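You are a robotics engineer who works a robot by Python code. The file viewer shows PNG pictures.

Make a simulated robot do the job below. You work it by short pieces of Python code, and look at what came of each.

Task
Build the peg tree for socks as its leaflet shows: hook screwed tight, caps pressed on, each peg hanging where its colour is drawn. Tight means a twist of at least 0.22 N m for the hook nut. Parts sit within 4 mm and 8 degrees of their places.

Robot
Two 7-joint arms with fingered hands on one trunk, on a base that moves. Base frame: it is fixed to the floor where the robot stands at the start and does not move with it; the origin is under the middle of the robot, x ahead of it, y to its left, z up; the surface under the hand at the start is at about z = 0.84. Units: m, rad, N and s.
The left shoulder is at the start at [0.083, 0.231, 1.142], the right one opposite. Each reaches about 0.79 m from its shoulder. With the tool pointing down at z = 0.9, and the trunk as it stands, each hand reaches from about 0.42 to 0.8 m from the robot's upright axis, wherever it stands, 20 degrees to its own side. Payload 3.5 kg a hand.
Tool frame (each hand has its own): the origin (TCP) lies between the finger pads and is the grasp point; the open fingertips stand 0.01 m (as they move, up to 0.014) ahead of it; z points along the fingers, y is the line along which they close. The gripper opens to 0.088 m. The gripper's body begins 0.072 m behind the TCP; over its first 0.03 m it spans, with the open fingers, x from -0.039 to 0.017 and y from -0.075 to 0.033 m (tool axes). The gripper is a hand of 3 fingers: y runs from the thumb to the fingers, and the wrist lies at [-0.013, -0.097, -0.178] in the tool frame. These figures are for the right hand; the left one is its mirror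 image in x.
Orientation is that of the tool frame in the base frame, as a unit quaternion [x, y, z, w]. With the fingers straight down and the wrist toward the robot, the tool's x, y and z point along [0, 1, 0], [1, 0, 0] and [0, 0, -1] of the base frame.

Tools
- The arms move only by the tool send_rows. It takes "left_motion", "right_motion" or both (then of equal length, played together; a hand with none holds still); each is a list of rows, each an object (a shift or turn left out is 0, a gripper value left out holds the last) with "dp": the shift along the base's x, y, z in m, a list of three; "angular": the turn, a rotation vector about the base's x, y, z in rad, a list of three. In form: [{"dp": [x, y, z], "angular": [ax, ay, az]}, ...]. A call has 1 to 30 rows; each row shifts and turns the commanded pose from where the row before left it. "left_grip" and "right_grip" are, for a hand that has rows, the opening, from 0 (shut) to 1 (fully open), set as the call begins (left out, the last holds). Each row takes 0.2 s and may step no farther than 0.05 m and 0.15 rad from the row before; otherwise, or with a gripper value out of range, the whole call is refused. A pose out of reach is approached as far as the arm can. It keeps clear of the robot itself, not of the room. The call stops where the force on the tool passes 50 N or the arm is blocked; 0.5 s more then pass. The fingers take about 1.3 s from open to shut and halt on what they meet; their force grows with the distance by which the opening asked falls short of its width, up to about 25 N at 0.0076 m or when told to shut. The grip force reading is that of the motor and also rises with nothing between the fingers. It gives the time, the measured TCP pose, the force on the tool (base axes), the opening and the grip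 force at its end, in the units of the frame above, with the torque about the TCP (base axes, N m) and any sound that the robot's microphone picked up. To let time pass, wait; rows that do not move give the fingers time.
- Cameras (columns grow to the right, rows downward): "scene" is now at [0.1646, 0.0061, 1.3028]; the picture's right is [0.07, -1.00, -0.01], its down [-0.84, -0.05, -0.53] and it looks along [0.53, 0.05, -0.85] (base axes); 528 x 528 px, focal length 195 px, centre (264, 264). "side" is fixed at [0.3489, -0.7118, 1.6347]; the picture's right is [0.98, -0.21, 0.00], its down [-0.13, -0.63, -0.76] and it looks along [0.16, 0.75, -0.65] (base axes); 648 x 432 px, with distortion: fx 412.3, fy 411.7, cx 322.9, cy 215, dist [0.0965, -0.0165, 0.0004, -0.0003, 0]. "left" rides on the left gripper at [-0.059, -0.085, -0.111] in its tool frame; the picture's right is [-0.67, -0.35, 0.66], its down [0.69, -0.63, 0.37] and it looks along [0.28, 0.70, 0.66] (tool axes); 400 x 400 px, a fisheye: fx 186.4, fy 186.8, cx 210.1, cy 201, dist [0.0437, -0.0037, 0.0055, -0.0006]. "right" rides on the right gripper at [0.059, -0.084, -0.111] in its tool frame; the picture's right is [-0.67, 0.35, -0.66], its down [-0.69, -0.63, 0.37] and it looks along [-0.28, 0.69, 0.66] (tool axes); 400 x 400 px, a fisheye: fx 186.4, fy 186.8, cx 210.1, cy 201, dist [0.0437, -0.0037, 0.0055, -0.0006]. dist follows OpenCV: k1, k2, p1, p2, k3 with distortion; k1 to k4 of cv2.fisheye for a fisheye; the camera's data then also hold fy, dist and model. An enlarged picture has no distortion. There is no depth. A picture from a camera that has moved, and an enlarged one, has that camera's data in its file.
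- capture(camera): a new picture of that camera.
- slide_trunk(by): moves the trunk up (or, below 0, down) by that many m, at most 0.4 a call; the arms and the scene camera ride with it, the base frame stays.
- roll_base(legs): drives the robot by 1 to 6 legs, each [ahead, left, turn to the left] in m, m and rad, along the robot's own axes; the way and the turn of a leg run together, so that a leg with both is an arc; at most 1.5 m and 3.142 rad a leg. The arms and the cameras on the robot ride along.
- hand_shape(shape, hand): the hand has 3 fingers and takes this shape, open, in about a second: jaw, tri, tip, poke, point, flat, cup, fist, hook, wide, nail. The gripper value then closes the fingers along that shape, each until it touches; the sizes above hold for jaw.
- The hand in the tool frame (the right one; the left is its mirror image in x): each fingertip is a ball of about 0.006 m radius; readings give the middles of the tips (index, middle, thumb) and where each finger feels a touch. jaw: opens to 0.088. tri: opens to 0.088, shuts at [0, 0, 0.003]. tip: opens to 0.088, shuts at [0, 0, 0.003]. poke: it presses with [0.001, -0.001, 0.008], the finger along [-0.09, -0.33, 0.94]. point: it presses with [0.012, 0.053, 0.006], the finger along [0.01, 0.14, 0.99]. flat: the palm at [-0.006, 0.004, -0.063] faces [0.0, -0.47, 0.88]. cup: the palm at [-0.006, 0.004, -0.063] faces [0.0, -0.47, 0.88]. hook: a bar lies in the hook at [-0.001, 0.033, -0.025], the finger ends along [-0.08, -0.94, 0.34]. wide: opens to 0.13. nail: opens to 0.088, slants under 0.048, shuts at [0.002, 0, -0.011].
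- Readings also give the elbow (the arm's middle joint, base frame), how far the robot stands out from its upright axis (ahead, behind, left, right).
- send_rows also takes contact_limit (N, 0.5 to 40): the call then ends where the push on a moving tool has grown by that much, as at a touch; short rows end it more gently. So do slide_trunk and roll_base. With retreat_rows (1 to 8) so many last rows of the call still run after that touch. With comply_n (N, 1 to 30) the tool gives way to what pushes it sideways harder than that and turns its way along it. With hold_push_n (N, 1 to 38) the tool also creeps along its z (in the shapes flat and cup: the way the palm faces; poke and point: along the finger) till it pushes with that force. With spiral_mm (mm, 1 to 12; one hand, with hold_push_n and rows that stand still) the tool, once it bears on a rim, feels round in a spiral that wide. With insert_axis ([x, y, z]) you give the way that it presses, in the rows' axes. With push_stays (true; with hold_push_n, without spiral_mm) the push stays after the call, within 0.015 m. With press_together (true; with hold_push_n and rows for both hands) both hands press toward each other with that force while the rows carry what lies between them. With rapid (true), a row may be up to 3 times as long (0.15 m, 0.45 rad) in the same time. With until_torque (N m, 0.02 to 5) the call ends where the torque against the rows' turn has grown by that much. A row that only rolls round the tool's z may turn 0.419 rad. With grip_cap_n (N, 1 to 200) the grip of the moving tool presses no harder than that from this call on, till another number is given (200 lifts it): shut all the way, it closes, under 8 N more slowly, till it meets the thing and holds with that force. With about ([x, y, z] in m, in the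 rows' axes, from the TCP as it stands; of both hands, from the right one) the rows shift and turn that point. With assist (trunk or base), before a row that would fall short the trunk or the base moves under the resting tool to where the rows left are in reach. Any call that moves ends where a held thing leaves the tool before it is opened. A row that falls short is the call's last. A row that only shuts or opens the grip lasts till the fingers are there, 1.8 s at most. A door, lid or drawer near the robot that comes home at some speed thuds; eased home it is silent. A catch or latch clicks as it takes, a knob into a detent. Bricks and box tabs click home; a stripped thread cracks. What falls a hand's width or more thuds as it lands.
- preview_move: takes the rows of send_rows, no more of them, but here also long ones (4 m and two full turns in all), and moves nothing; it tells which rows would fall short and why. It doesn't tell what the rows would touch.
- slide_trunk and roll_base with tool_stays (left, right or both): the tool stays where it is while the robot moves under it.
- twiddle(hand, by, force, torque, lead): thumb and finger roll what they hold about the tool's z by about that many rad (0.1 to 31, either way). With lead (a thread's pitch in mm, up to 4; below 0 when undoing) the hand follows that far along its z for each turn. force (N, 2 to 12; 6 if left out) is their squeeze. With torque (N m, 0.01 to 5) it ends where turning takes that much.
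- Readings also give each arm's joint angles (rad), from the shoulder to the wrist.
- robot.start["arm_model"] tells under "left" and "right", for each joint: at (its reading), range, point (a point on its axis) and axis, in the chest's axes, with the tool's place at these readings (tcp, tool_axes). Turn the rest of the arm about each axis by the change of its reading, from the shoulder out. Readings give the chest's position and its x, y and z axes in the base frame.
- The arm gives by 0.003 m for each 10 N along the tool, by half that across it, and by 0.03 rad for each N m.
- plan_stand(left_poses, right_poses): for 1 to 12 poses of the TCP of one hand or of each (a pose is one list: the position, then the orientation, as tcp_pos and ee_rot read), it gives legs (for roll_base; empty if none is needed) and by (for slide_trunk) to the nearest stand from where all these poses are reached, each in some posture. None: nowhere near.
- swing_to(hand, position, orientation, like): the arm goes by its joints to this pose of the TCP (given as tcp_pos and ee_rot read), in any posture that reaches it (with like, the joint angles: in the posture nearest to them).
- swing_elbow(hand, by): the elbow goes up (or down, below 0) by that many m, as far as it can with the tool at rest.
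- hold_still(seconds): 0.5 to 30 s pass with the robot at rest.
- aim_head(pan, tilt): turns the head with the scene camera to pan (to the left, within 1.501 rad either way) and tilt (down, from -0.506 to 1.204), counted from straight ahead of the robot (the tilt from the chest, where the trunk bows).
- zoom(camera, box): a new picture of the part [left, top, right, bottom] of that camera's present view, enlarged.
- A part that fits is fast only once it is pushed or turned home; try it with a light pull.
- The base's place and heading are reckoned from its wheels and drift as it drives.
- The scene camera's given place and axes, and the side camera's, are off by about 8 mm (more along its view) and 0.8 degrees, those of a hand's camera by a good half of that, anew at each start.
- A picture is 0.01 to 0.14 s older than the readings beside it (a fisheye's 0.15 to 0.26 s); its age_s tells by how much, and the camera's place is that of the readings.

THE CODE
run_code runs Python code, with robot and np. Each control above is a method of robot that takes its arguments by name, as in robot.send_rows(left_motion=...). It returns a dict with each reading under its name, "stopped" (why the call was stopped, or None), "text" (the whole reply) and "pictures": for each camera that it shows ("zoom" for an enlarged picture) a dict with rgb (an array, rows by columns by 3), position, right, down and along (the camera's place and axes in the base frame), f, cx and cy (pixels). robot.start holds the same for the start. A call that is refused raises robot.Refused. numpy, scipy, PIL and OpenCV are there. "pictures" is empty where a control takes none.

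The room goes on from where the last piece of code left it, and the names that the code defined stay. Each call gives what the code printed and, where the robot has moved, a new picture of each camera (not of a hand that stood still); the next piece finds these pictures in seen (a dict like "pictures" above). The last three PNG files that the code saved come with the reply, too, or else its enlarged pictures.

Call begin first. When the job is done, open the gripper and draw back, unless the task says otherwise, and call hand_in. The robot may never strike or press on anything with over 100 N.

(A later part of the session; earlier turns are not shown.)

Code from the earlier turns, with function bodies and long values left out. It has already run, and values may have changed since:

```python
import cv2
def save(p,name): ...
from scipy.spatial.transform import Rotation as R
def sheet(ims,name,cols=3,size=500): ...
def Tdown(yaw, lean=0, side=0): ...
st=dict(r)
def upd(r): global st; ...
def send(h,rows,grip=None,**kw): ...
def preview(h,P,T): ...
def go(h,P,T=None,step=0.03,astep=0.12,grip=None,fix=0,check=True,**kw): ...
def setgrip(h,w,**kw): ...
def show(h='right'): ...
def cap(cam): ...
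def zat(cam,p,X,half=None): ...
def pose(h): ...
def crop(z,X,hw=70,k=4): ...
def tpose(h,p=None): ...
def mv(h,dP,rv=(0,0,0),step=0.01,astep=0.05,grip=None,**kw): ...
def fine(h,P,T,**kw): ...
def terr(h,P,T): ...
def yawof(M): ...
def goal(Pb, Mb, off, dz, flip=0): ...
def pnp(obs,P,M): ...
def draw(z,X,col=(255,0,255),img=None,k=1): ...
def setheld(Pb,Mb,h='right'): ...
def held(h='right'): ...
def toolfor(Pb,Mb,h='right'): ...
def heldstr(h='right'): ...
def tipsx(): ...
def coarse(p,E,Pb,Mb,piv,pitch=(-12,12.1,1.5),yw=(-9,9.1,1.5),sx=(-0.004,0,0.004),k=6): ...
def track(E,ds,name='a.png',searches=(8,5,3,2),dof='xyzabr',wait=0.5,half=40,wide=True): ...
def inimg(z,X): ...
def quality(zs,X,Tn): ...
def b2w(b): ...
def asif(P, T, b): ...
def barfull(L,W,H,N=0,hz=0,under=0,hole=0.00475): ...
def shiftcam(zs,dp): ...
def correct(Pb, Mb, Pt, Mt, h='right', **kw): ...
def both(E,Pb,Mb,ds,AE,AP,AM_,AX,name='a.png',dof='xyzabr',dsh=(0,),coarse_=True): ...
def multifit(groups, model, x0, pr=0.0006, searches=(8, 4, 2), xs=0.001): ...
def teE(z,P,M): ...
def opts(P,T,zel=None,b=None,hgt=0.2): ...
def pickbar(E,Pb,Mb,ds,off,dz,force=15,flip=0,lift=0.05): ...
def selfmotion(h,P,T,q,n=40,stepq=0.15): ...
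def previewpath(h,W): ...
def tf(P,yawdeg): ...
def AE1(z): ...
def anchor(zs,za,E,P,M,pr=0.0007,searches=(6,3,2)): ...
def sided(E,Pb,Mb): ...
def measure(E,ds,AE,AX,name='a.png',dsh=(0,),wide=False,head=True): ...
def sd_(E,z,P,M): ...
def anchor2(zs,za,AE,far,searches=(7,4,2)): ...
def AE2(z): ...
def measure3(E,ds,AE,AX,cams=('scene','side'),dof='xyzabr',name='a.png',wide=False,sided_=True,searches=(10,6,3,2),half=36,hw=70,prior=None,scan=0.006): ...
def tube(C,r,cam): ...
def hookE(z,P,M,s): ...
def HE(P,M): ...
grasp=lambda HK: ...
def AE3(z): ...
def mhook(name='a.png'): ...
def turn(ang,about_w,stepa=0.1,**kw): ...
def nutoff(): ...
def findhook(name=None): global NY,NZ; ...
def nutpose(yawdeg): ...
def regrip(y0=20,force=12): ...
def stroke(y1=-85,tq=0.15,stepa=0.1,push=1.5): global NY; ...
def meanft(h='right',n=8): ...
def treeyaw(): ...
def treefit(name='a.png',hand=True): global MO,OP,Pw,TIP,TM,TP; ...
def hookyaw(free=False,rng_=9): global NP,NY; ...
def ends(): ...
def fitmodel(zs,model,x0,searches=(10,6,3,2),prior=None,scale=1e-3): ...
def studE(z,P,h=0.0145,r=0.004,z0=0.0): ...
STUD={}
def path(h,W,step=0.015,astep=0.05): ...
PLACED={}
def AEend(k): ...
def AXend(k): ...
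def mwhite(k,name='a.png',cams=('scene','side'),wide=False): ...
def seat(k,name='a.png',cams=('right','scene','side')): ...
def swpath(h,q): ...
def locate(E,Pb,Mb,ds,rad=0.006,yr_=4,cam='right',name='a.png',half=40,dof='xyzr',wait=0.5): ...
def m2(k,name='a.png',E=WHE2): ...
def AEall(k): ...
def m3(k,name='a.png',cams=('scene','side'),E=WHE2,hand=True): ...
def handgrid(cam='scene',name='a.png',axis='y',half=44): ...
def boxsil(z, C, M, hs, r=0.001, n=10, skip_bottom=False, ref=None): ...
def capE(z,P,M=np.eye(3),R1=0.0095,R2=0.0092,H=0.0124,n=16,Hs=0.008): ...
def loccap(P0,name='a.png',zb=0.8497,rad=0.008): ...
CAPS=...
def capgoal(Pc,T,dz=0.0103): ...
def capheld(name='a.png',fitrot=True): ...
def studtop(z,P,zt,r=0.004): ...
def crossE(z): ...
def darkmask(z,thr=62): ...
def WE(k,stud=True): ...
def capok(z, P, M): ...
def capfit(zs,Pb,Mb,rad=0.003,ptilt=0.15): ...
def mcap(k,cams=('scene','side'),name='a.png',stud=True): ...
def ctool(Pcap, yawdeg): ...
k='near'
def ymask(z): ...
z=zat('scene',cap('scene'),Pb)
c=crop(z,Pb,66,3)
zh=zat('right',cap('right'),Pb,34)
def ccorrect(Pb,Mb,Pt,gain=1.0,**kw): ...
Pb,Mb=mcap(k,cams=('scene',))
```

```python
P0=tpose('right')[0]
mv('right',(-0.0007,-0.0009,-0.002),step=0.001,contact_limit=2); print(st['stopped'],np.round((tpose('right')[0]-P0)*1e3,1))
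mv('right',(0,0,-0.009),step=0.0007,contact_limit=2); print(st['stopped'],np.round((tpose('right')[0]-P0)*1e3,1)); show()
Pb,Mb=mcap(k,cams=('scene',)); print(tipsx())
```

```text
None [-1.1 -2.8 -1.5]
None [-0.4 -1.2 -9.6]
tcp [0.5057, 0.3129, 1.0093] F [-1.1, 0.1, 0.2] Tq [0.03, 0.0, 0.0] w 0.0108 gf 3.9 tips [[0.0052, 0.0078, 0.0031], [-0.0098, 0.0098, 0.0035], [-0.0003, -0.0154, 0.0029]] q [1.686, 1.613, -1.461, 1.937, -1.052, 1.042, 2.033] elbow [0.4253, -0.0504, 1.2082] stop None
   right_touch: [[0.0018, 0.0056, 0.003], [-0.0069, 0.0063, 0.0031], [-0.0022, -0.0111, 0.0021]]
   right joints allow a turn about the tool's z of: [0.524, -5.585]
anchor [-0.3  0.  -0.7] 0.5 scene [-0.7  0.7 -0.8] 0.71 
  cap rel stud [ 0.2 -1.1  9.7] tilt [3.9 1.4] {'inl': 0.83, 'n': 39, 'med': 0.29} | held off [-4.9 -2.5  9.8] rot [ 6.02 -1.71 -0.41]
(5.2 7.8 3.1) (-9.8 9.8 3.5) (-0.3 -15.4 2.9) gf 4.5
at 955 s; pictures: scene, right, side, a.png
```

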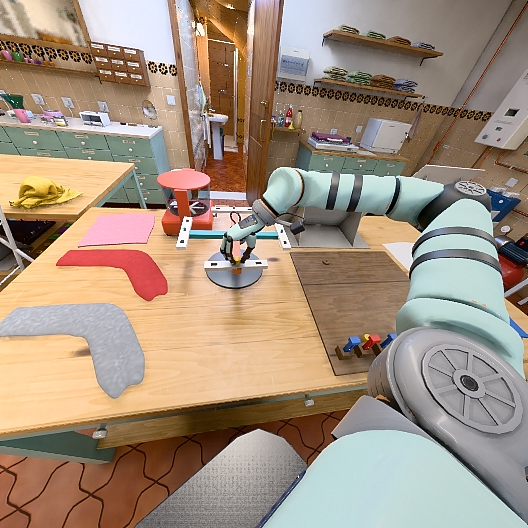

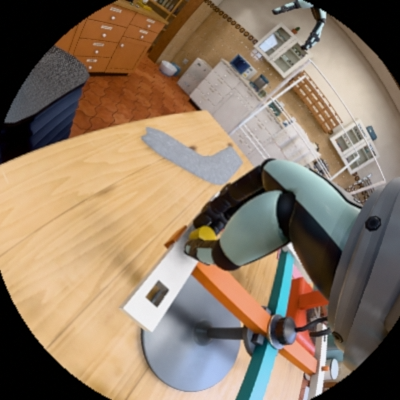

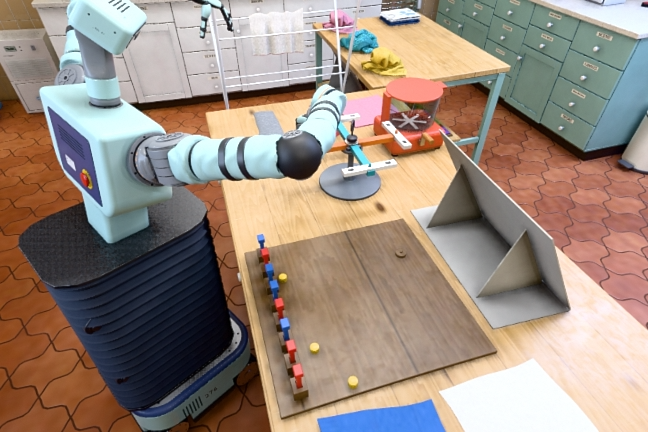

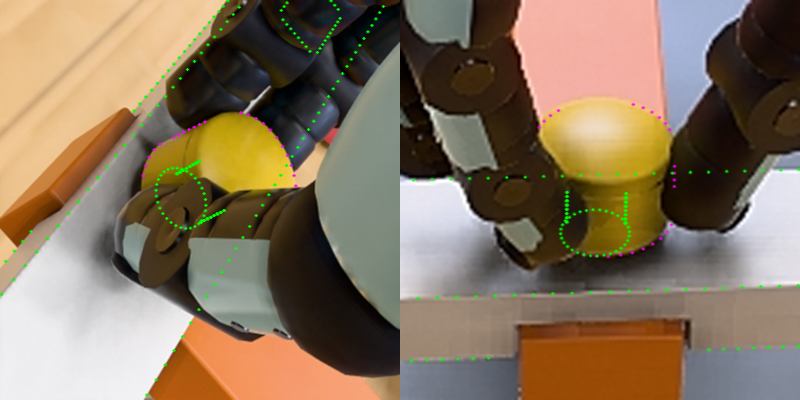

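```python
P0=tpose('right')[0]
r=mv('right',(0,0,-0.005),step=0.0005,contact_limit=2.5); print(st['stopped'],np.round((tpose('right')[0]-P0)*1e3,1)); show(); print(r['text'][-400:])
Pb,Mb=mcap(k,cams=('scene',),stud=False); print(tipsx())
```

```text
stopped in row 9 (right hand): the force on the tool changed by as much as was asked; the commanded pose now lies on the row's line, as far along as the tool got [-1.2 -1.5 -3. ]
tcp [0.5058, 0.3102, 1.006] F [0.2, 1.1, 0.5] Tq [-0.01, -0.03, 0.02] w 0.0108 gf 5.9 tips [[0.0048, 0.0073, 0.0032], [-0.01, 0.0106, 0.0026], [0.0008, -0.0128, 0.0022]] q [1.677, 1.618, -1.461, 1.944, -1.052, 1.033, 2.03] elbow [0.426, -0.0535, 1.2069] stop stopped in row 9 (right hand): the force on the tool changed by as much as was asked; the commanded pose now lies on the row's line, as far along as the tool got
   right_touch: [[0.0025, 0.0049, 0.0022], [-0.0078, 0.007, 0.0026], [0.0002, -0.0103, 0.002]]
   right joints allow a turn about the tool's z of: [0.524, -5.585]
eading: [-0.0084, 0.2675, 0.546]
stands out: [0.539, 0.263, 0.474, 0.576]
chest position: [0.0146, 0.2812, 1.1163]
chest axes: [[0.8389, 0.5138, -0.1796], [-0.5223, 0.8528, 0.0003], [0.1533, 0.0936, 0.9837]]
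head pan, tilt: [-0.63, 0.599]
stopped in row 9 (right hand): the force on the tool changed by as much as was asked; the commanded pose now lies on the row's line, as far along as the tool got
anchor [ 0.1  2.1 -0.3] 0.49 scene [-0.8  1.1 -0.8] 0.83 
  cap rel stud [-0.2  0.8  7.3] tilt [ 0.2 -3.3] {'inl': 0.78, 'n': 36, 'med': 0.4} | held off [-5.7 -1.3  9.7] rot [2.54 3.06 0.01]
(4.8 7.3 3.2) (-10.0 10.6 2.6) (0.8 -12.8 2.2) gf 5.8
at 958 s; pictures: scene, side, a.png
```

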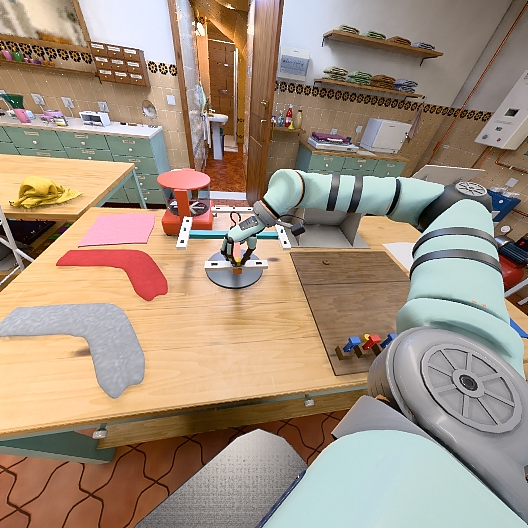

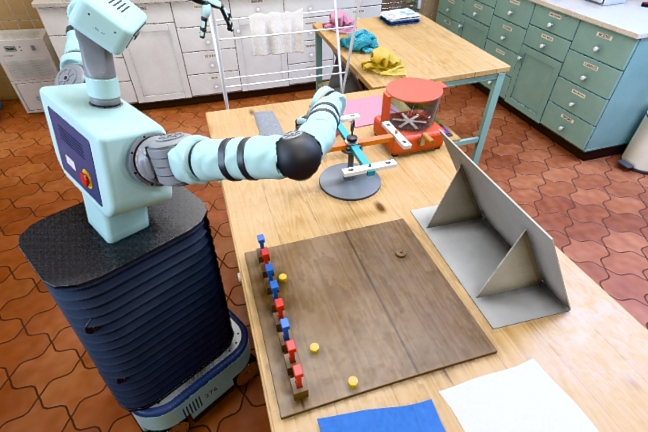

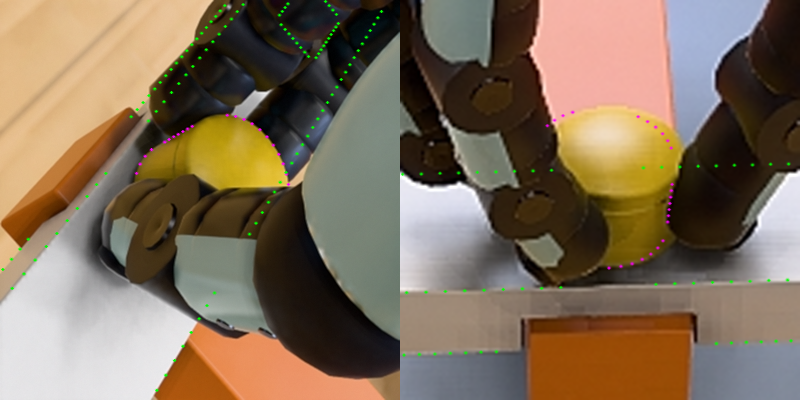

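```python
setgrip('right',0.034); show()
mv('right',(0,0,0.035),step=0.006,contact_limit=3); print(st['stopped'])
def capseat(k,cams=('scene',),name='a.png',hand=True,dz=0.007):
    upd(robot.hold_still(seconds=0.5)); AE=WE(k,False); Pw,Mw=PLACED[k]; zs=[]; s=''
    if hand:
        p=cap('right'); zh=zat('right',p,Pw+[0,0,0.006],34); za=[zh]+[zat('right',p,Pw+s_*0.05*Mw[:,0],34) for s_ in(-1,1)]
        d1,q1=anchor2([zh],za,AE,False); s=f'anchor {np.round(d1*1e3,1)} {q1}'; zs=[zh]
    for cam in cams:
        z=zat(cam,cap(cam),Pw); d2,q2=anchor2([z],[z],AE,True); s+=f' {cam} {np.round(d2*1e3,1)} {q2}'; zs.append(z)
    P,M,info,ed=capfit(zs,STUD[k]+[0,0,dz],np.eye(3))
    print(s,'\n  cap rel stud',np.round((P-STUD[k])*1e3,1),'gap to white %.1f'%((P-Pw)[2]*1e3),'tilt',np.round(np.degrees(M[:2,2]),1),info)
    ims=[]
    for z in zs:
        c=crop(z,Pw+[0,0,0.005],100 if z is zs[0] and hand else 50,5); ims.append(cv2.resize(draw(c,ed[id(z)][0][::2]),(500,500),interpolation=cv2.INTER_AREA))
    sheet(ims,name,cols=3); return P,M
capseat(k)
```

```text
tcp [0.5056, 0.3096, 1.0076] F [-0.1, 0.3, 0.8] Tq [-0.02, 0.0, 0.03] w 0.0361 gf 5.8 tips [[0.005, 0.0209, 0.0026], [-0.0094, 0.0227, 0.0029], [0.0003, -0.027, 0.0029]] q [1.677, 1.618, -1.461, 1.944, -1.052, 1.035, 2.03] elbow [0.4271, -0.0553, 1.2085] stop None
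   left_mean force: [0.01, -0.3, 0.02]
   right_mean force: [-0.02, 0.22, 0.68]
   right_touch: [-, -, [0.0013, -0.0298, 0.0101]]
   right joints allow a turn about the tool's z of: [0.524, -5.585]
stopped in row 1 (right hand): the held thing left the tool; the commanded pose is now the measured one
anchor [ 1.  -0.   0.6] 0.21 scene [1.2 1.7 1.4] 0.36 
  cap rel stud [ 0.6 -1.1  8.6] gap to white 2.0 tilt [ 0.6 -4.1] {'inl': 0.59, 'n': 40, 'med': 0.31}
at 961 s; pictures: scene, right, side, a.png
```

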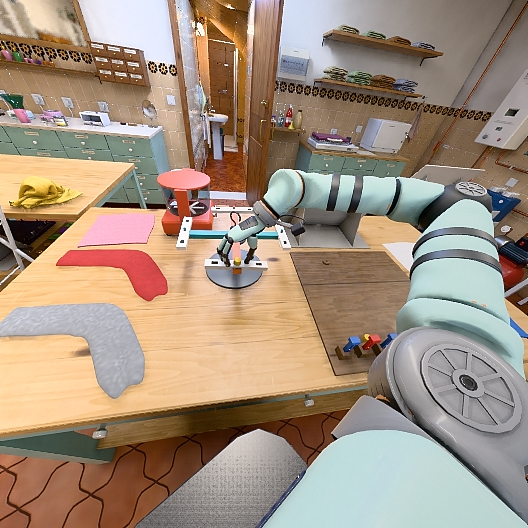

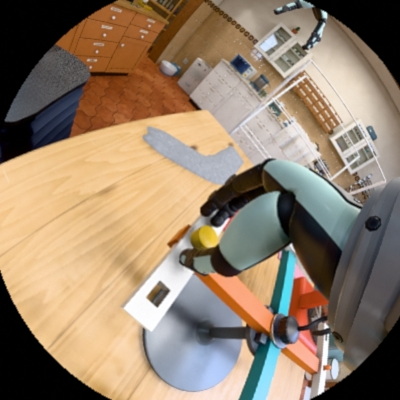

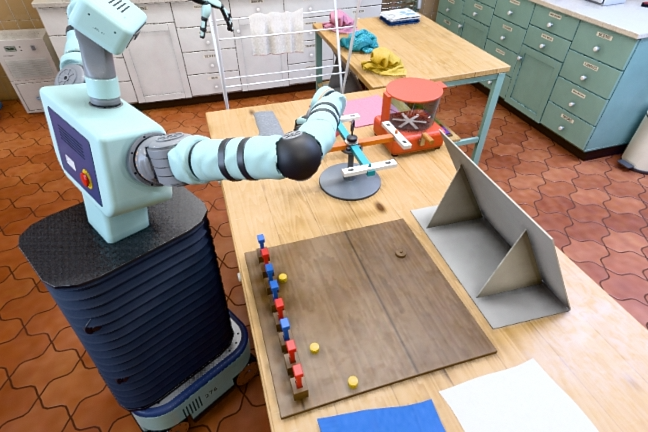

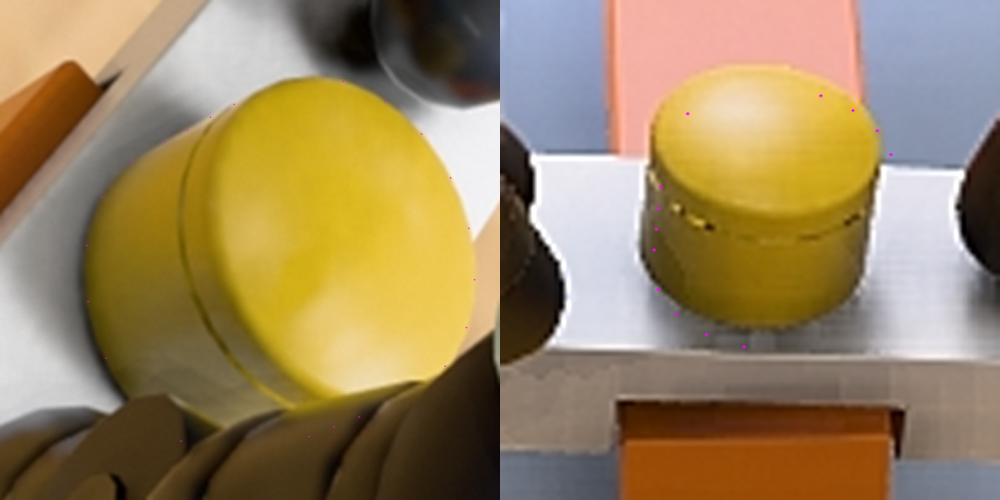

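```python
mv('right',(0,0,0.035),step=0.005,contact_limit=3); print(st['stopped']); show()
capseat(k)
```

```text
None
tcp [0.5067, 0.3082, 1.0398] F [-0.6, -0.3, 0.2] Tq [-0.04, -0.03, 0.01] w 0.034 gf 0.2 tips [[0.0051, 0.0227, 0.0032], [-0.0094, 0.0227, 0.0029], [0.0005, -0.024, 0.002]] q [1.733, 1.63, -1.422, 1.92, -1.061, 1.133, 2.04] elbow [0.4213, -0.0539, 1.2144] stop None
   right joints allow a turn about the tool's z of: [0.524, -5.411]
anchor [-0.1  2.1  0.9] 0.83 scene [-0.7  1.4 -0.8] 0.89 
  cap rel stud [-0.6  0.6  7.7] gap to white 1.1 tilt [-1.7 -1.8] {'inl': 0.83, 'n': 59, 'med': 0.28}
at 963 s; pictures: scene, right, side, a.png
```

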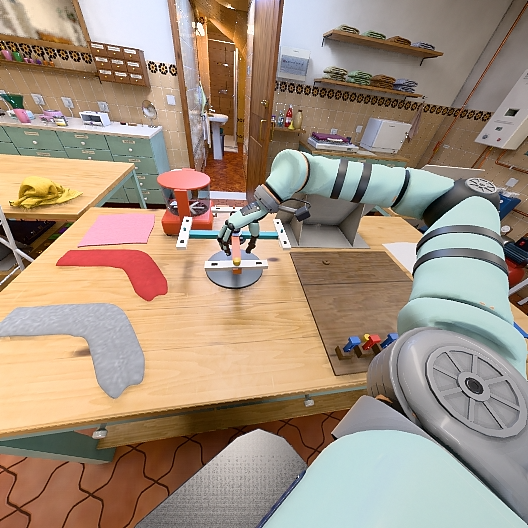

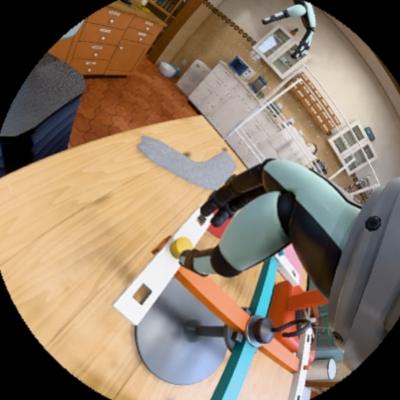

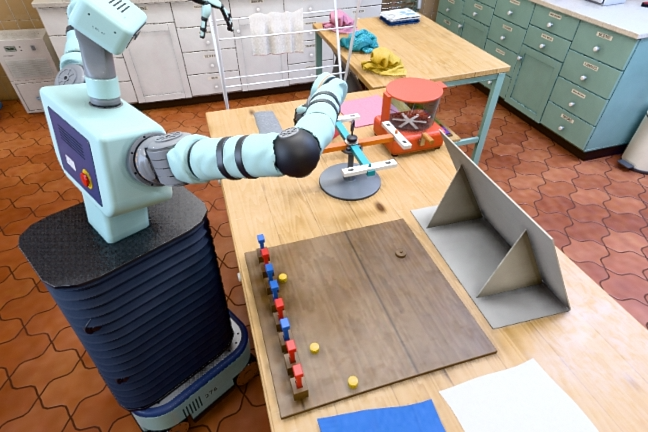

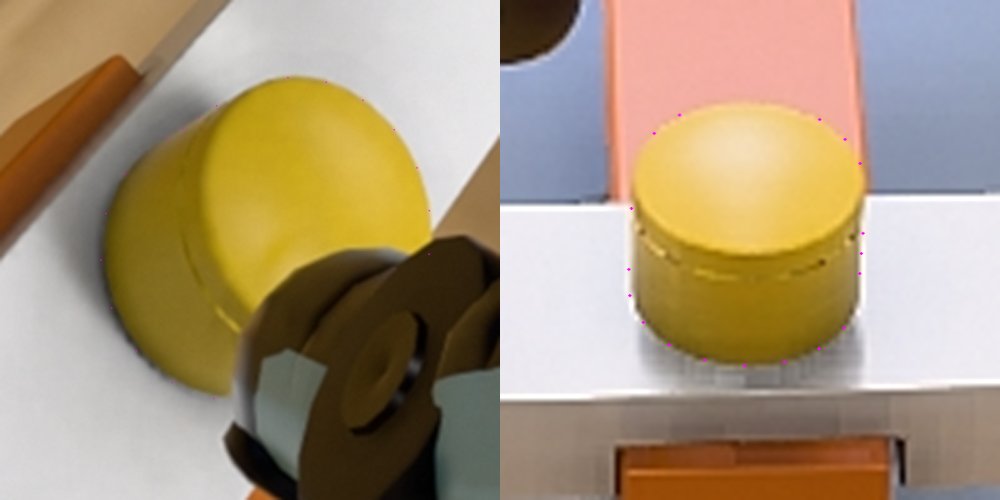

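```python
Tp=Tdown(np.radians(-230))
go('right',STUD[k]+[0,0,0.068],Tp,step=0.01,astep=0.06)
upd(robot.hand_shape(shape='poke',hand='right')); show()
PK=np.array([0.001,-0.001,0.008])
fine('right',STUD[k]+[0,0,0.030]-Tp@PK,Tp,step=0.005,contact_limit=2.5); print(st['stopped']); show()
def pokelook(k,cams=('scene',),name='a.png'):
    upd(robot.hold_still(seconds=0.5)); ims=[]; X=STUD[k]+[0,0,0.02]
    z=zat('right',cap('right'),X,34); ims.append(cv2.resize(z['rgb'],(500,500)))
    for cam in cams: ims.append(crop(zat(cam,cap(cam),X),X,83,3)['rgb'])
    sheet(ims,name,cols=3)
pokelook(k)
```

```text
tcp [0.5102, 0.3162, 1.0599] F [0.1, -0.5, -0.1] Tq [-0.02, -0.01, 0.04] w 0.0003 gf 0.1 tips [[0.001, 0.0037, 0.0038], [-0.0071, -0.0032, -0.037], [0.0095, 0.002, -0.0309]] q [1.808, 1.456, -1.41, 1.714, -1.157, 1.557, 1.553] elbow [0.4486, -0.0084, 1.2209] stop None
None
tcp [0.5088, 0.3142, 1.0261] F [-0.1, 0.5, 0.1] Tq [0.01, -0.04, -0.01] w 0.0003 gf 0.0 tips [[0.0027, 0.0002, 0.003], [-0.0066, -0.0035, -0.0399], [0.0049, -0.0026, -0.0338]] q [1.74, 1.459, -1.419, 1.752, -1.152, 1.47, 1.553] elbow [0.4522, -0.0105, 1.21] stop None
   right joints allow a turn about the tool's z of: [0.873, -5.061]
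at 970 s; pictures: scene, right, side, a.png
```

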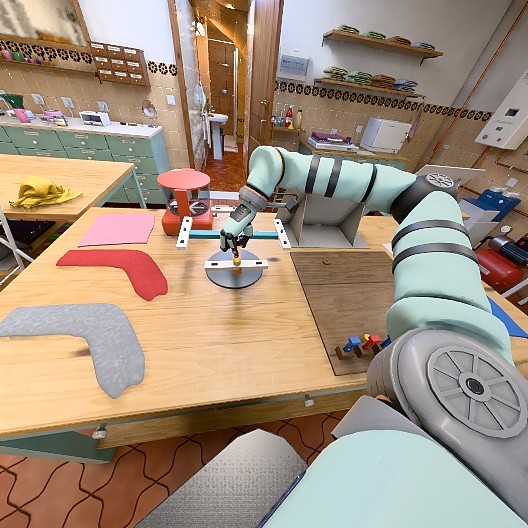

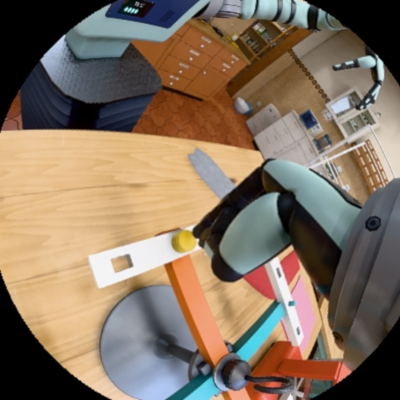

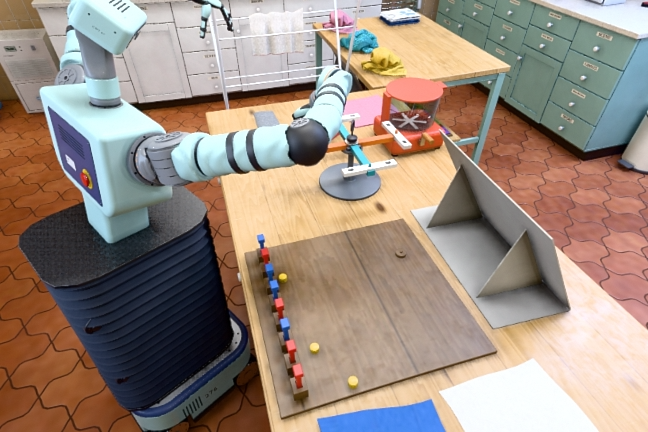

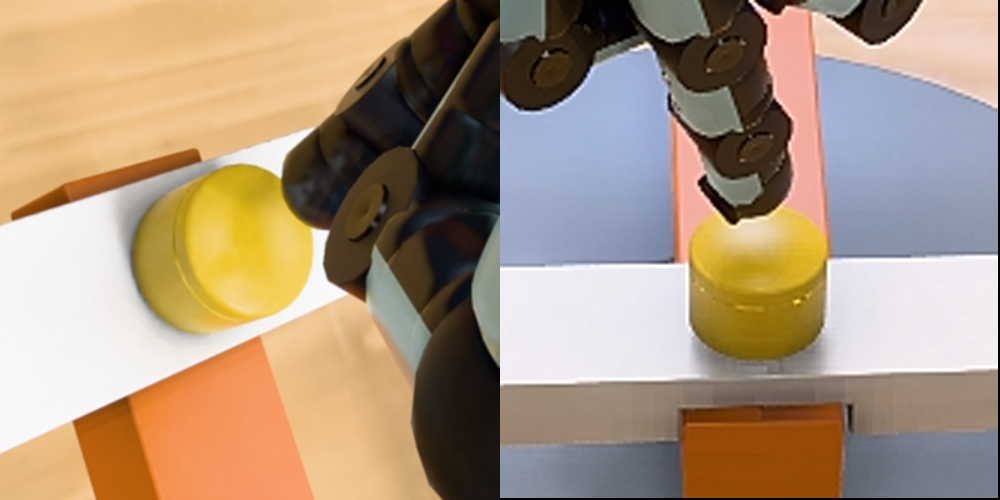

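```python
def sound(r):
    return [l for l in r['text'].split('\n') if 'sound' in l.lower() or 'click' in l.lower() or 'heard' in l.lower()]
def pressup(Fmax,step=0.0006,nmax=14,F0=0):
    for i in range(nmax):
        r=send('right',[{'dp':[0,0,-step]},{'dp':[0,0,0]},{'dp':[0,0,0]},{'dp':[0,0,0]}],None)
        F=np.array(st['right_mean force']); tp=st['right_tips'] if 'right_tips' in st else None
        print('z %.1f'%((pose('right')[0][2]-STUD[k][2])*1e3),'F',np.round(F,1),tipsx().split(')')[0],sound(r),r['stopped'] or '')
        if F[2]>Fmax or r['stopped'] or np.hypot(*F[:2])>6: break
mv('right',(0,-0.0005,-0.014),step=0.0015,contact_limit=2); print(st['stopped'],pose('right')[0]-STUD[k])
pressup(9.5)
pokelook(k)
```

```text
stopped in row 9 (right hand): the force on the tool changed by as much as was asked; the commanded pose now lies on the row's line, as far along as the tool got [-0.0005  0.0014  0.03  ]
z 30.3 F [-0.2 -0.3  0.7] (1.8 -0.3 2.3 [] 
z 28.9 F [0.1 0.1 3.7] (2.4 -0.5 2.9 [] 
z 29.0 F [-0.1 -0.2  3.5] (2.0 0.8 3.2 [] 
z 28.4 F [0.3 0.1 4.3] (2.0 0.8 3.2 [] 
z 28.4 F [-0.2 -0.7  4.4] (2.4 -0.1 2.9 [] 
z 28.2 F [-0.3 -0.2  6.4] (2.4 -0.1 2.9 [] 
z 27.8 F [-0.2 -0.3  7.5] (2.5 -0.3 2.1 [] 
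z 28.2 F [-0.2 -0.9  9.9] (2.3 0.6 1.5 ['heard: snap']
at 980 s; pictures: scene, right, side, a.png
```

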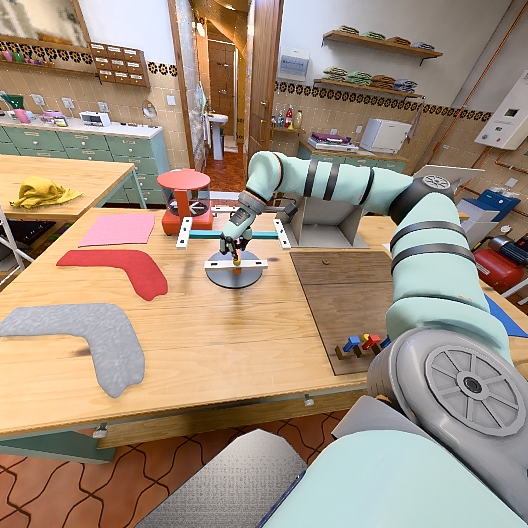

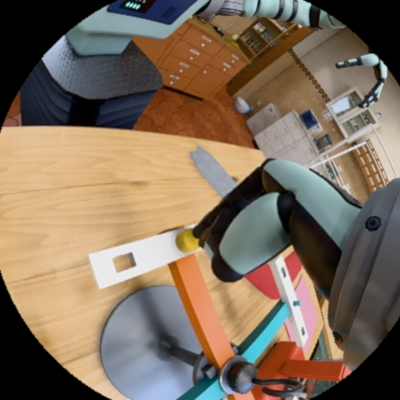

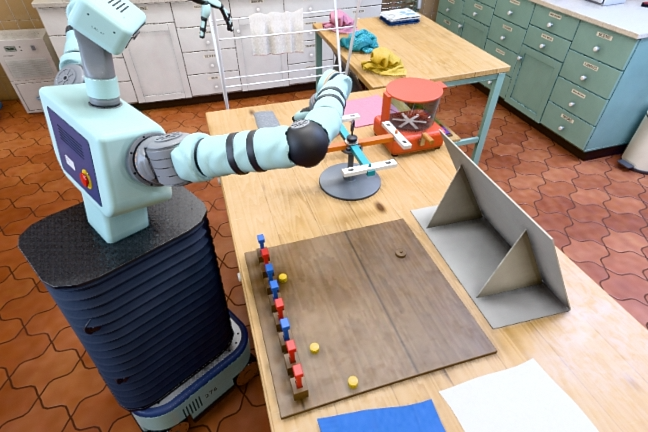

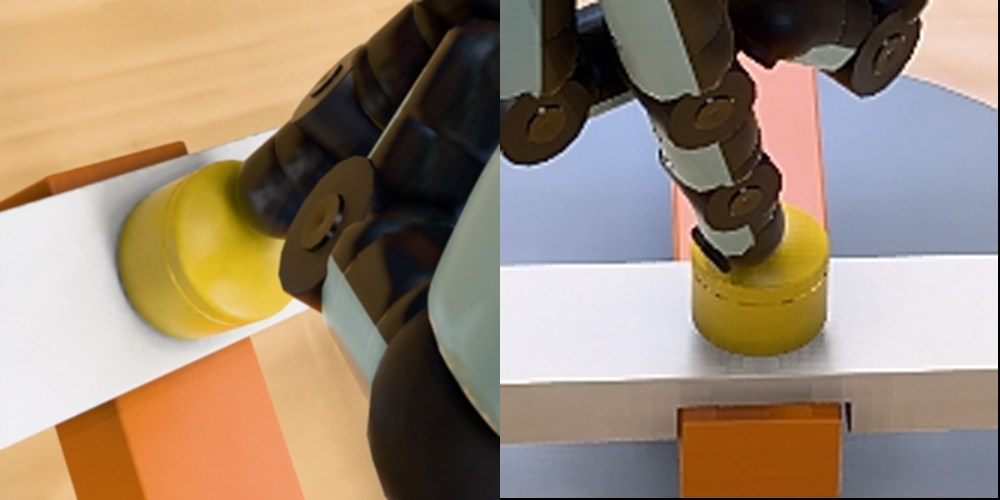

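```python
mv('right',(0,0,0.006),step=0.002); mv('right',(0,0,0.035),step=0.008)
upd(robot.hand_shape(shape='jaw',hand='right')); setgrip('right',0.034)
Tg=Tdown(np.radians(-200)); go('right',STUD[k]+[0,0,0.05],Tg,step=0.008,astep=0.06)
P,M=capseat(k)
Pg=STUD[k]+[0,0,0.0075]+0.004*Tg[:,0]+0.0015*Tg[:,1]+[0,0,0.013]
fine('right',Pg,Tg,step=0.004,contact_limit=2.5); print(st['stopped'],terr('right',Pg,Tg))
```

```text
anchor [0.1 1.3 0.4] 0.44 scene [-0.8  1.6 -0.8] 0.82 
  cap rel stud [-0.3  0.6  7.7] gap to white 1.1 tilt [ 0.2 -0.1] {'inl': 0.9, 'n': 75, 'med': 0.27}
None (array([ 0.3, -2.2, -1.5]), array([-0.3 , -0.05,  0.17]))
at 990 s; pictures: scene, right, side, a.png
```

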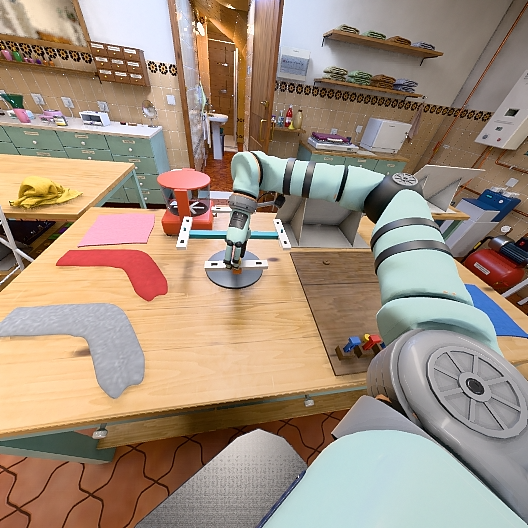

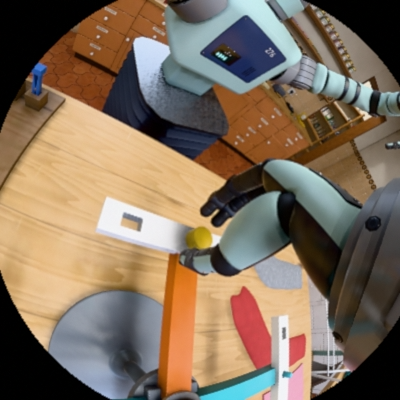

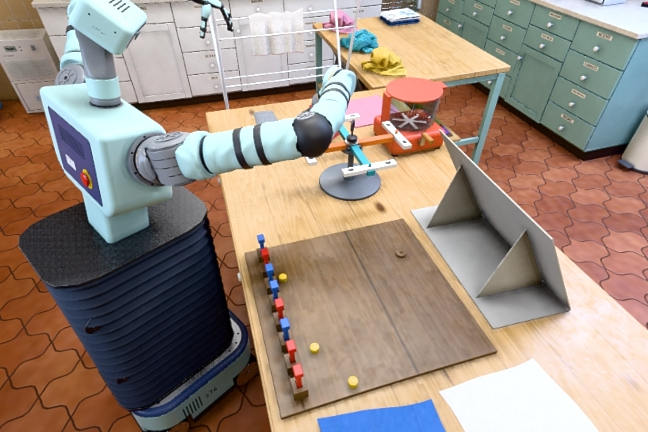

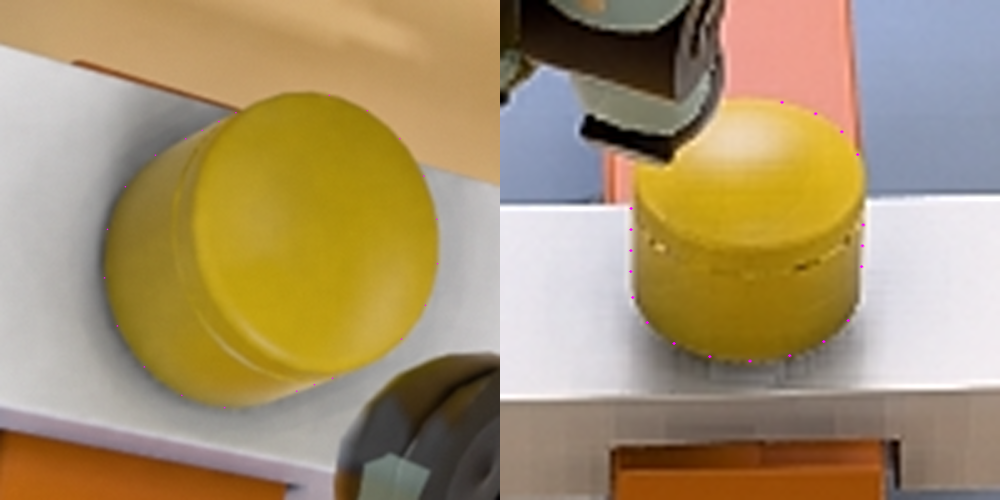

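```python
setgrip('right',0,grip_cap_n=6); print(tipsx(),st['right_mean force'])
for i in range(7):
    r=send('right',[{'dp':[0,0,0.0005]},{'dp':[0,0,0]},{'dp':[0,0,0]},{'dp':[0,0,0]}],None)
    F=np.array(st['right_mean force']); print('z %.1f'%((pose('right')[0][2]-STUD[k][2])*1e3),'F',np.round(F,1),sound(r),r['stopped'] or '')
    if F[2]<-2.2 or r['stopped']: break
setgrip('right',0.032); mv('right',(0,0,0.035),step=0.006,contact_limit=3); print(st['stopped'])
P,M=capseat(k)
```

```text
(5.3 8.2 3.4) (-10.7 11.3 3.7) (0.0 -14.9 1.7) gf 3.5 [-0.5, -0.19, 0.0]
z 22.6 F [-0.7 -1.  -1.4] [] 
z 22.6 F [-1.3  0.7 -1.1] [] 
z 23.0 F [-2.  -0.6 -0.6] [] 
z 23.0 F [-1.8 -0.5 -0.6] [] 
z 21.7 F [-1.4  0.8 -2.8] [] 
None
anchor [0.4 2.  0.7] 0.52 scene [-0.8  1.2 -0.8] 0.83 
  cap rel stud [0.2 0.2 8.4] gap to white 1.8 tilt [-7.7 -2.1] {'inl': 0.8, 'n': 60, 'med': 0.43}
at 1000 s; pictures: scene, right, side, a.png
```

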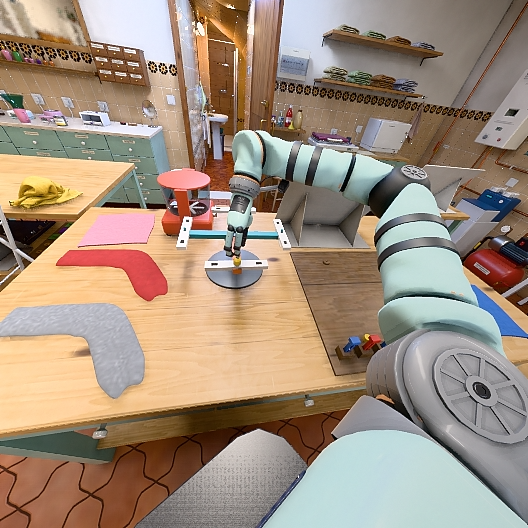

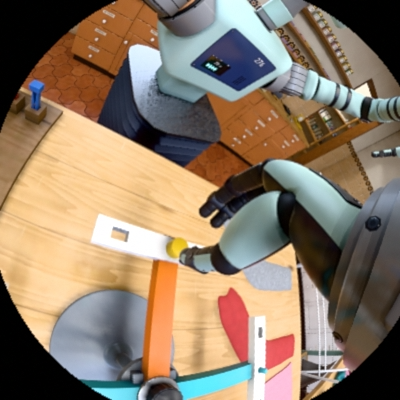

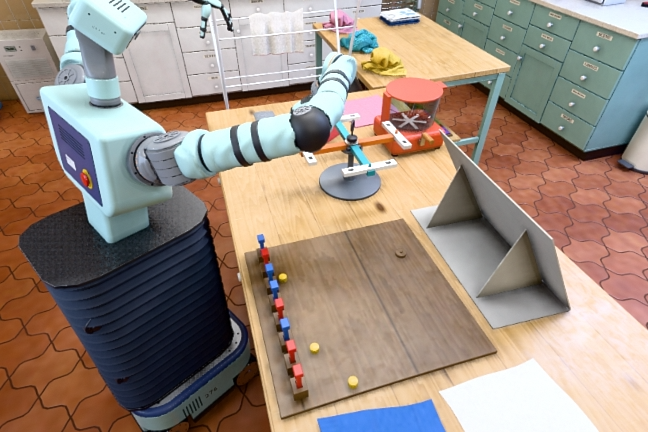

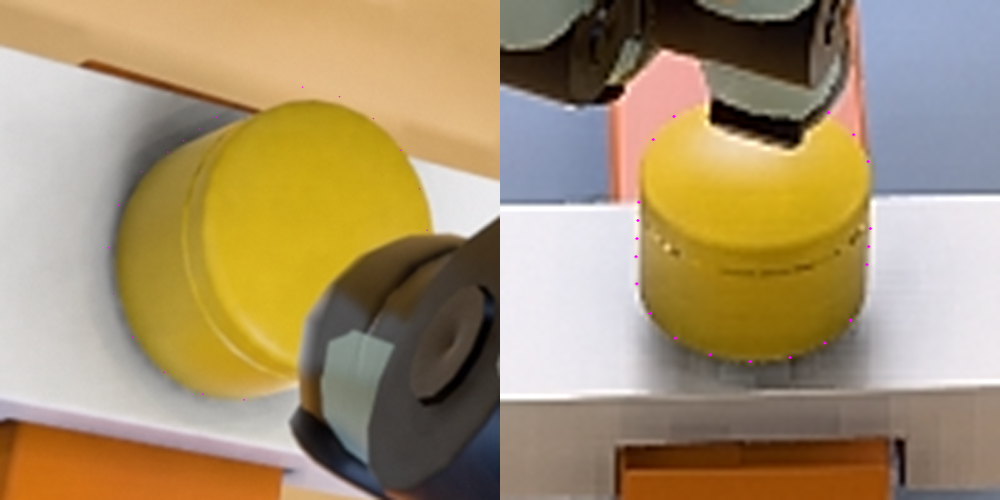

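```python
print(Tdown(np.radians(94.6),0,np.radians(10))[:,2],Tdown(np.radians(-85.4),0,np.radians(10))[:,2])
for nm,ys in [('c2',[94.6,-85.4]),('c3',[-85,-130,-175,-220]),('c4',[-85,-130,-175])]:
    for y in ys:
        T=Tdown(np.radians(y),0,np.radians({94.6:10,-85.4:-10}.get(y,0))); print(nm,y); opts(CAPS[nm]+[0,0,0.01],T)
for kk,ys in [('R',[-86,-130,-176,-220,-266]),('far',[-86,-45,4,94,50]),('L',[94,50,4])]:
    for y in ys: print(kk,y); opts(STUD[kk]+[0,0,0.03],Tdown(np.radians(y)))
```

```text
[-0.1731 -0.0139 -0.9848] [ 0.1731  0.0139 -0.9848]
c2 94.6
   0.27 [ 0.68  2.3  -1.65  2.05 -0.4   1.02  0.65] [ 0.29 -0.13  1.28]
   0.26 [ 0.32  2.31 -1.4   2.04 -0.18  1.02  0.48] [ 0.31 -0.11  1.29]
   0.20 [-0.14  2.37 -1.1   2.03 -2.47 -1.08 -2.35] [ 0.35 -0.07  1.3 ]
   0.09 [ 1.64  2.47 -2.23  2.02  2.76 -1.26 -1.37] [ 0.21 -0.18  1.2 ]
c2 -85.4
c3 -85
   0.37 [ 1.5   0.74  2.19  2.09 -0.69 -1.02 -0.42] [0.49 0.12 1.09]
   0.19 [ 0.73  2.38 -1.78  2.11 -2.36  0.86 -0.9 ] [ 0.26 -0.13  1.29]
   0.17 [ 0.89  2.39 -1.88  2.1   1.25 -0.93  2.66] [ 0.25 -0.14  1.28]
   -0.05 [-0.52  2.49 -1.03  2.09  0.7  -0.3  -2.88] [ 0.38 -0.02  1.29]
c3 -130
   0.33 [ 0.75  2.24 -1.66  1.85 -1.83  1.31 -0.89] [ 0.3  -0.13  1.26]
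   0.25 [-0.19  2.31 -1.03  1.83  2.28 -0.93  2.75] [ 0.35 -0.08  1.28]
   0.08 [ 0.42  2.24 -1.43  1.85  2.1  -1.18  2.93] [ 0.31 -0.12  1.27]
c3 -175
   0.46 [ 0.75  2.1  -1.7   1.48 -1.4   1.61 -0.77] [ 0.32 -0.14  1.23]
   0.22 [ 1.49  2.17 -2.23  1.46  2.56 -1.8  -2.79] [ 0.3  -0.16  1.21]
c3 -220
   0.55 [ 0.52  2.01 -1.71  1.2  -0.84  1.77 -0.58] [ 0.34 -0.14  1.21]
   0.55 [ 0.01  2.01 -1.28  1.2  -0.73  1.76 -0.62] [ 0.35 -0.13  1.21]
   0.05 [ 0.16  2.01 -1.41  1.2  -2.82 -1.76 -2.66] [ 0.34 -0.13  1.21]
   0.04 [ 2.33  2.45 -2.53  1.11  2.81 -2.4  -1.87] [ 0.25 -0.18  1.12]
c4 -85
   0.37 [ 1.29  0.9   2.16  1.64 -0.88 -1.04 -0.08] [0.48 0.05 1.06]
   0.33 [ 0.93  2.24 -1.96  1.65 -2.01  0.74 -1.32] [ 0.28 -0.15  1.25]
   0.33 [ 0.95  2.24 -1.97  1.65  1.51 -0.75  2.21] [ 0.28 -0.15  1.25]
   0.21 [ 0.41  2.21 -1.61  1.66  1.59 -0.56  2.22] [ 0.32 -0.12  1.26]
c4 -130
   0.52 [ 0.72  2.04 -1.71  1.33 -1.63  1.3  -1.26] [ 0.33 -0.14  1.22]
   0.45 [ 0.16  2.05 -1.25  1.33  2.34 -1.22  2.56] [ 0.35 -0.13  1.22]
   0.40 [ 0.68  2.04 -1.68  1.33  2.24 -1.29  2.61] [ 0.34 -0.14  1.22]
   -0.08 [ 0.95  0.81  1.89  1.33 -0.99 -1.67  1.39] [0.45 0.02 0.99]
c4 -175
   0.51 [ 0.58  1.77 -1.65  0.71 -1.4   1.93 -1.3 ] [ 0.37 -0.13  1.15]
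   0.06 [-0.18  1.66 -0.39  0.68  2.65 -2.19 -2.94] [ 0.34 -0.15  1.12]
R -86
   0.49 [ 2.11  1.21 -2.07  1.36 -2.26  2.27 -1.52] [0.46 0.07 1.26]
   0.20 [ 1.9   1.25 -1.72  1.36  2.56 -2.56 -2.8 ] [0.47 0.05 1.22]
   0.07 [ 1.81 -0.07  1.57  1.37 -1.43 -1.88  1.66] [0.38 0.35 1.12]
R -130
   0.26 [ 2.05  1.   -2.26  0.87 -2.02  2.6  -1.37] [0.47 0.13 1.24]
   0.07 [ 1.99  0.29  2.09  0.87 -1.54 -2.39  2.93] [0.43 0.28 1.19]
R -176
R -220
   0.58 [ 1.81  1.26 -1.82  0.78 -1.35  2.27  0.32] [0.48 0.05 1.2 ]
   0.22 [ 1.97  1.21 -2.25  0.77 -2.64 -2.19 -1.35] [0.47 0.06 1.22]
R -266
   0.64 [ 1.71  1.6  -1.59  1.3  -1.09  1.44  1.54] [ 0.43 -0.05  1.21]
   0.19 [ 1.17  1.52 -0.8   1.28  2.67 -1.65 -0.53] [ 0.44 -0.05  1.15]
far -86
far -45
far 4
   0.59 [ 1.84  0.96 -1.67  0.83  1.83 -1.25  1.18] [0.48 0.14 1.2 ]
   0.38 [ 1.91  0.95 -1.85  0.83 -1.85  1.17 -2.62] [0.48 0.14 1.21]
far 94
far 50
   0.33 [ 1.8   0.93 -1.7   0.53 -1.22  1.16  2.37] [0.49 0.14 1.18]
   0.33 [ 1.69  0.93 -1.3   0.53  2.22 -1.26 -0.05] [0.49 0.14 1.17]
   0.24 [1.7  0.43 1.32 0.53 2.04 1.66 1.8 ] [0.47 0.23 1.14]
L 94
   0.63 [ 1.88  0.9  -1.67  0.95 -1.06  1.21  1.98] [0.48 0.16 1.2 ]
   0.39 [ 1.7   0.88 -1.24  0.95  2.43 -1.38 -0.32] [0.49 0.15 1.16]
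   0.10 [ 2.18  0.74 -2.47  0.94 -2.73 -1.09 -0.92] [0.45 0.2  1.26]
   -0.17 [1.54 0.1  0.81 0.94 2.25 2.45 1.08] [0.42 0.3  1.07]
L 50
   0.65 [ 1.86  1.01 -1.54  1.35  1.86 -1.07  0.79] [0.48 0.13 1.21]
   0.10 [ 1.99  1.   -1.77  1.35 -1.68  0.93 -2.9 ] [0.47 0.13 1.24]
   -0.52 [1.26 0.35 0.02 1.32 2.84 2.12 2.41] [0.44 0.23 1.01]
L 4
   0.75 [ 1.97  0.84 -1.65  1.31  1.76 -1.55  1.9 ] [0.47 0.18 1.22]
   0.72 [ 2.06  0.83 -1.83  1.31 -2.14  1.43 -2.09] [0.46 0.18 1.25]
at 1000 s; pictures: none, as the robot has not moved
```

```python
Tg=Tdown(np.radians(94.6),0,np.radians(10))
def capgoal(Pc,T,dz=0.0103,ox=0.003):
    # fingertips' middle at 7.3 mm above the cap's bottom
    return Pc+[0,0,dz-0.003]+ox*T[:,0]+0.0015*T[:,1]-0.003*T[:,2]
Pg=capgoal(CAPS['c2'],Tg,0.011)
P,T=pose('right')
W=[(P+[0,0,0.02],T),((0.48,0.12,1.05),Tdown(np.radians(-230))),(Pg+[0.05,0,0.13],Tg),(Pg+[0.025,0,0.06],Tg)]
print(previewpath('right',W)); path('right',W,step=0.02); setgrip('right',0.032)
Pc,q=loccap(CAPS['c2'])
```

```text
every row is in reach
   q [1.843, 1.318, -1.429, 1.539, -1.3, 2.012, 0.899] elbow z 1.2247
   q [1.71, 2.049, -1.456, 1.946, -1.178, 1.812, 1.093] elbow z 1.2246
   q [1.567, 2.515, -1.735, 1.925, -1.141, 1.728, 1.121] elbow z 1.2271
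   q [1.541, 2.513, -1.962, 2.016, -1.072, 1.44, 1.098] elbow z 1.2232
cap at [ 0.3833 -0.0404  0.8497] q 0.91 free-z [ 0.3833 -0.0406  0.8502] 0.93
at 1009 s; pictures: scene, right, side, a.png
```

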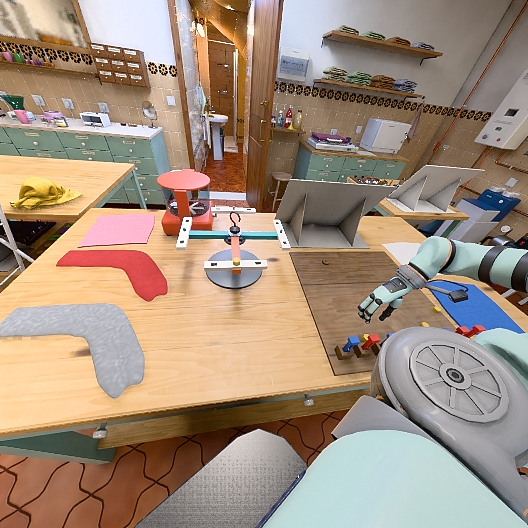

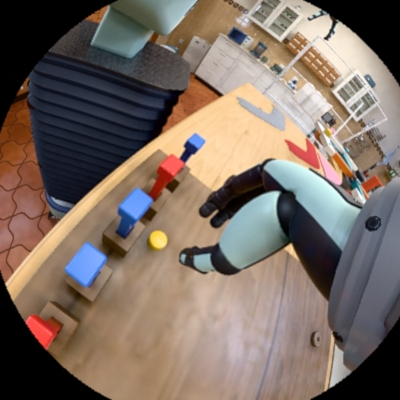

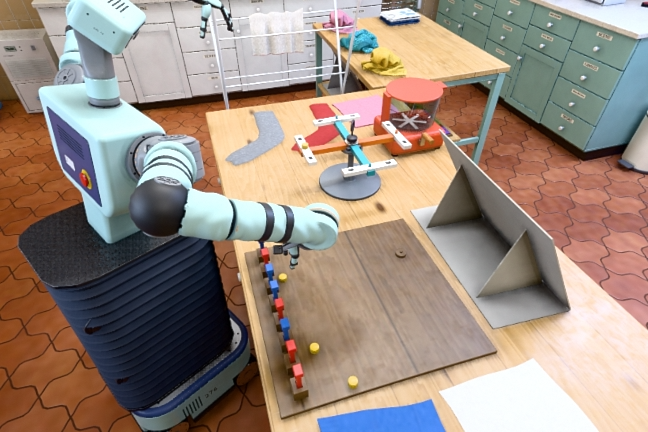

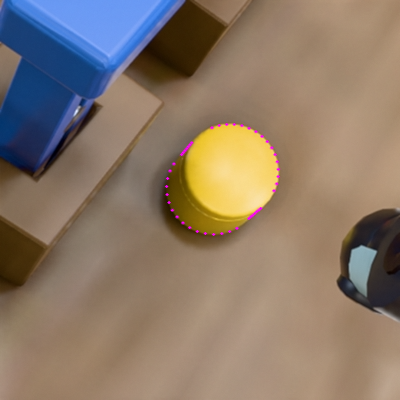

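```python
upd(robot.swing_elbow(hand='right',by=0.05)); show()
Pg=capgoal(Pc,Tg,0.011)
print(preview('right',Pg,Tg)['text'][:200])
fine('right',Pg+[0.005,0,0.022],Tg,step=0.006,contact_limit=2.5); print(st['stopped']); show()
Pc,q=loccap(Pc)
z=zat('side',cap('side'),Pc+[0,0,0.04]); save(z['rgb'],'b.png')
```

```text
tcp [0.3996, -0.0433, 0.9217] F [0.0, 0.3, 0.1] Tq [0.02, -0.03, 0.03] w 0.029 gf 0.2 tips [[0.005, 0.0207, 0.0027], [-0.0092, 0.0224, 0.0038], [0.0003, -0.0226, 0.0028]] q [1.096, 2.447, -1.744, 2.023, -0.749, 1.285, 0.916] elbow [0.223, -0.1487, 1.2771] stop None
every row is in reach
right fingertips at the last pose, as now bent (base frame): [[0.371, -0.021, 0.86], [0.385, -0.019, 0.856], [0.38, -0.065, 0.859]]
None
tcp [0.3837, -0.0417, 0.8845] F [0.8, 0.5, -1.0] Tq [0.0, -0.01, 0.0] w 0.029 gf 0.1 tips [[0.005, 0.0207, 0.0027], [-0.0092, 0.0224, 0.0038], [0.0003, -0.0226, 0.0028]] q [1.093, 2.402, -1.857, 2.059, -0.707, 1.15, 0.876] elbow [0.2329, -0.1516, 1.2686] stop None
   right joints allow a turn about the tool's z of: [0.698, -2.967]
cap at [ 0.3838 -0.0422  0.8497] q 0.78 free-z [ 0.3839 -0.0418  0.8489] 0.78
at 1012 s; pictures: scene, right, side, a.png, b.png
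```

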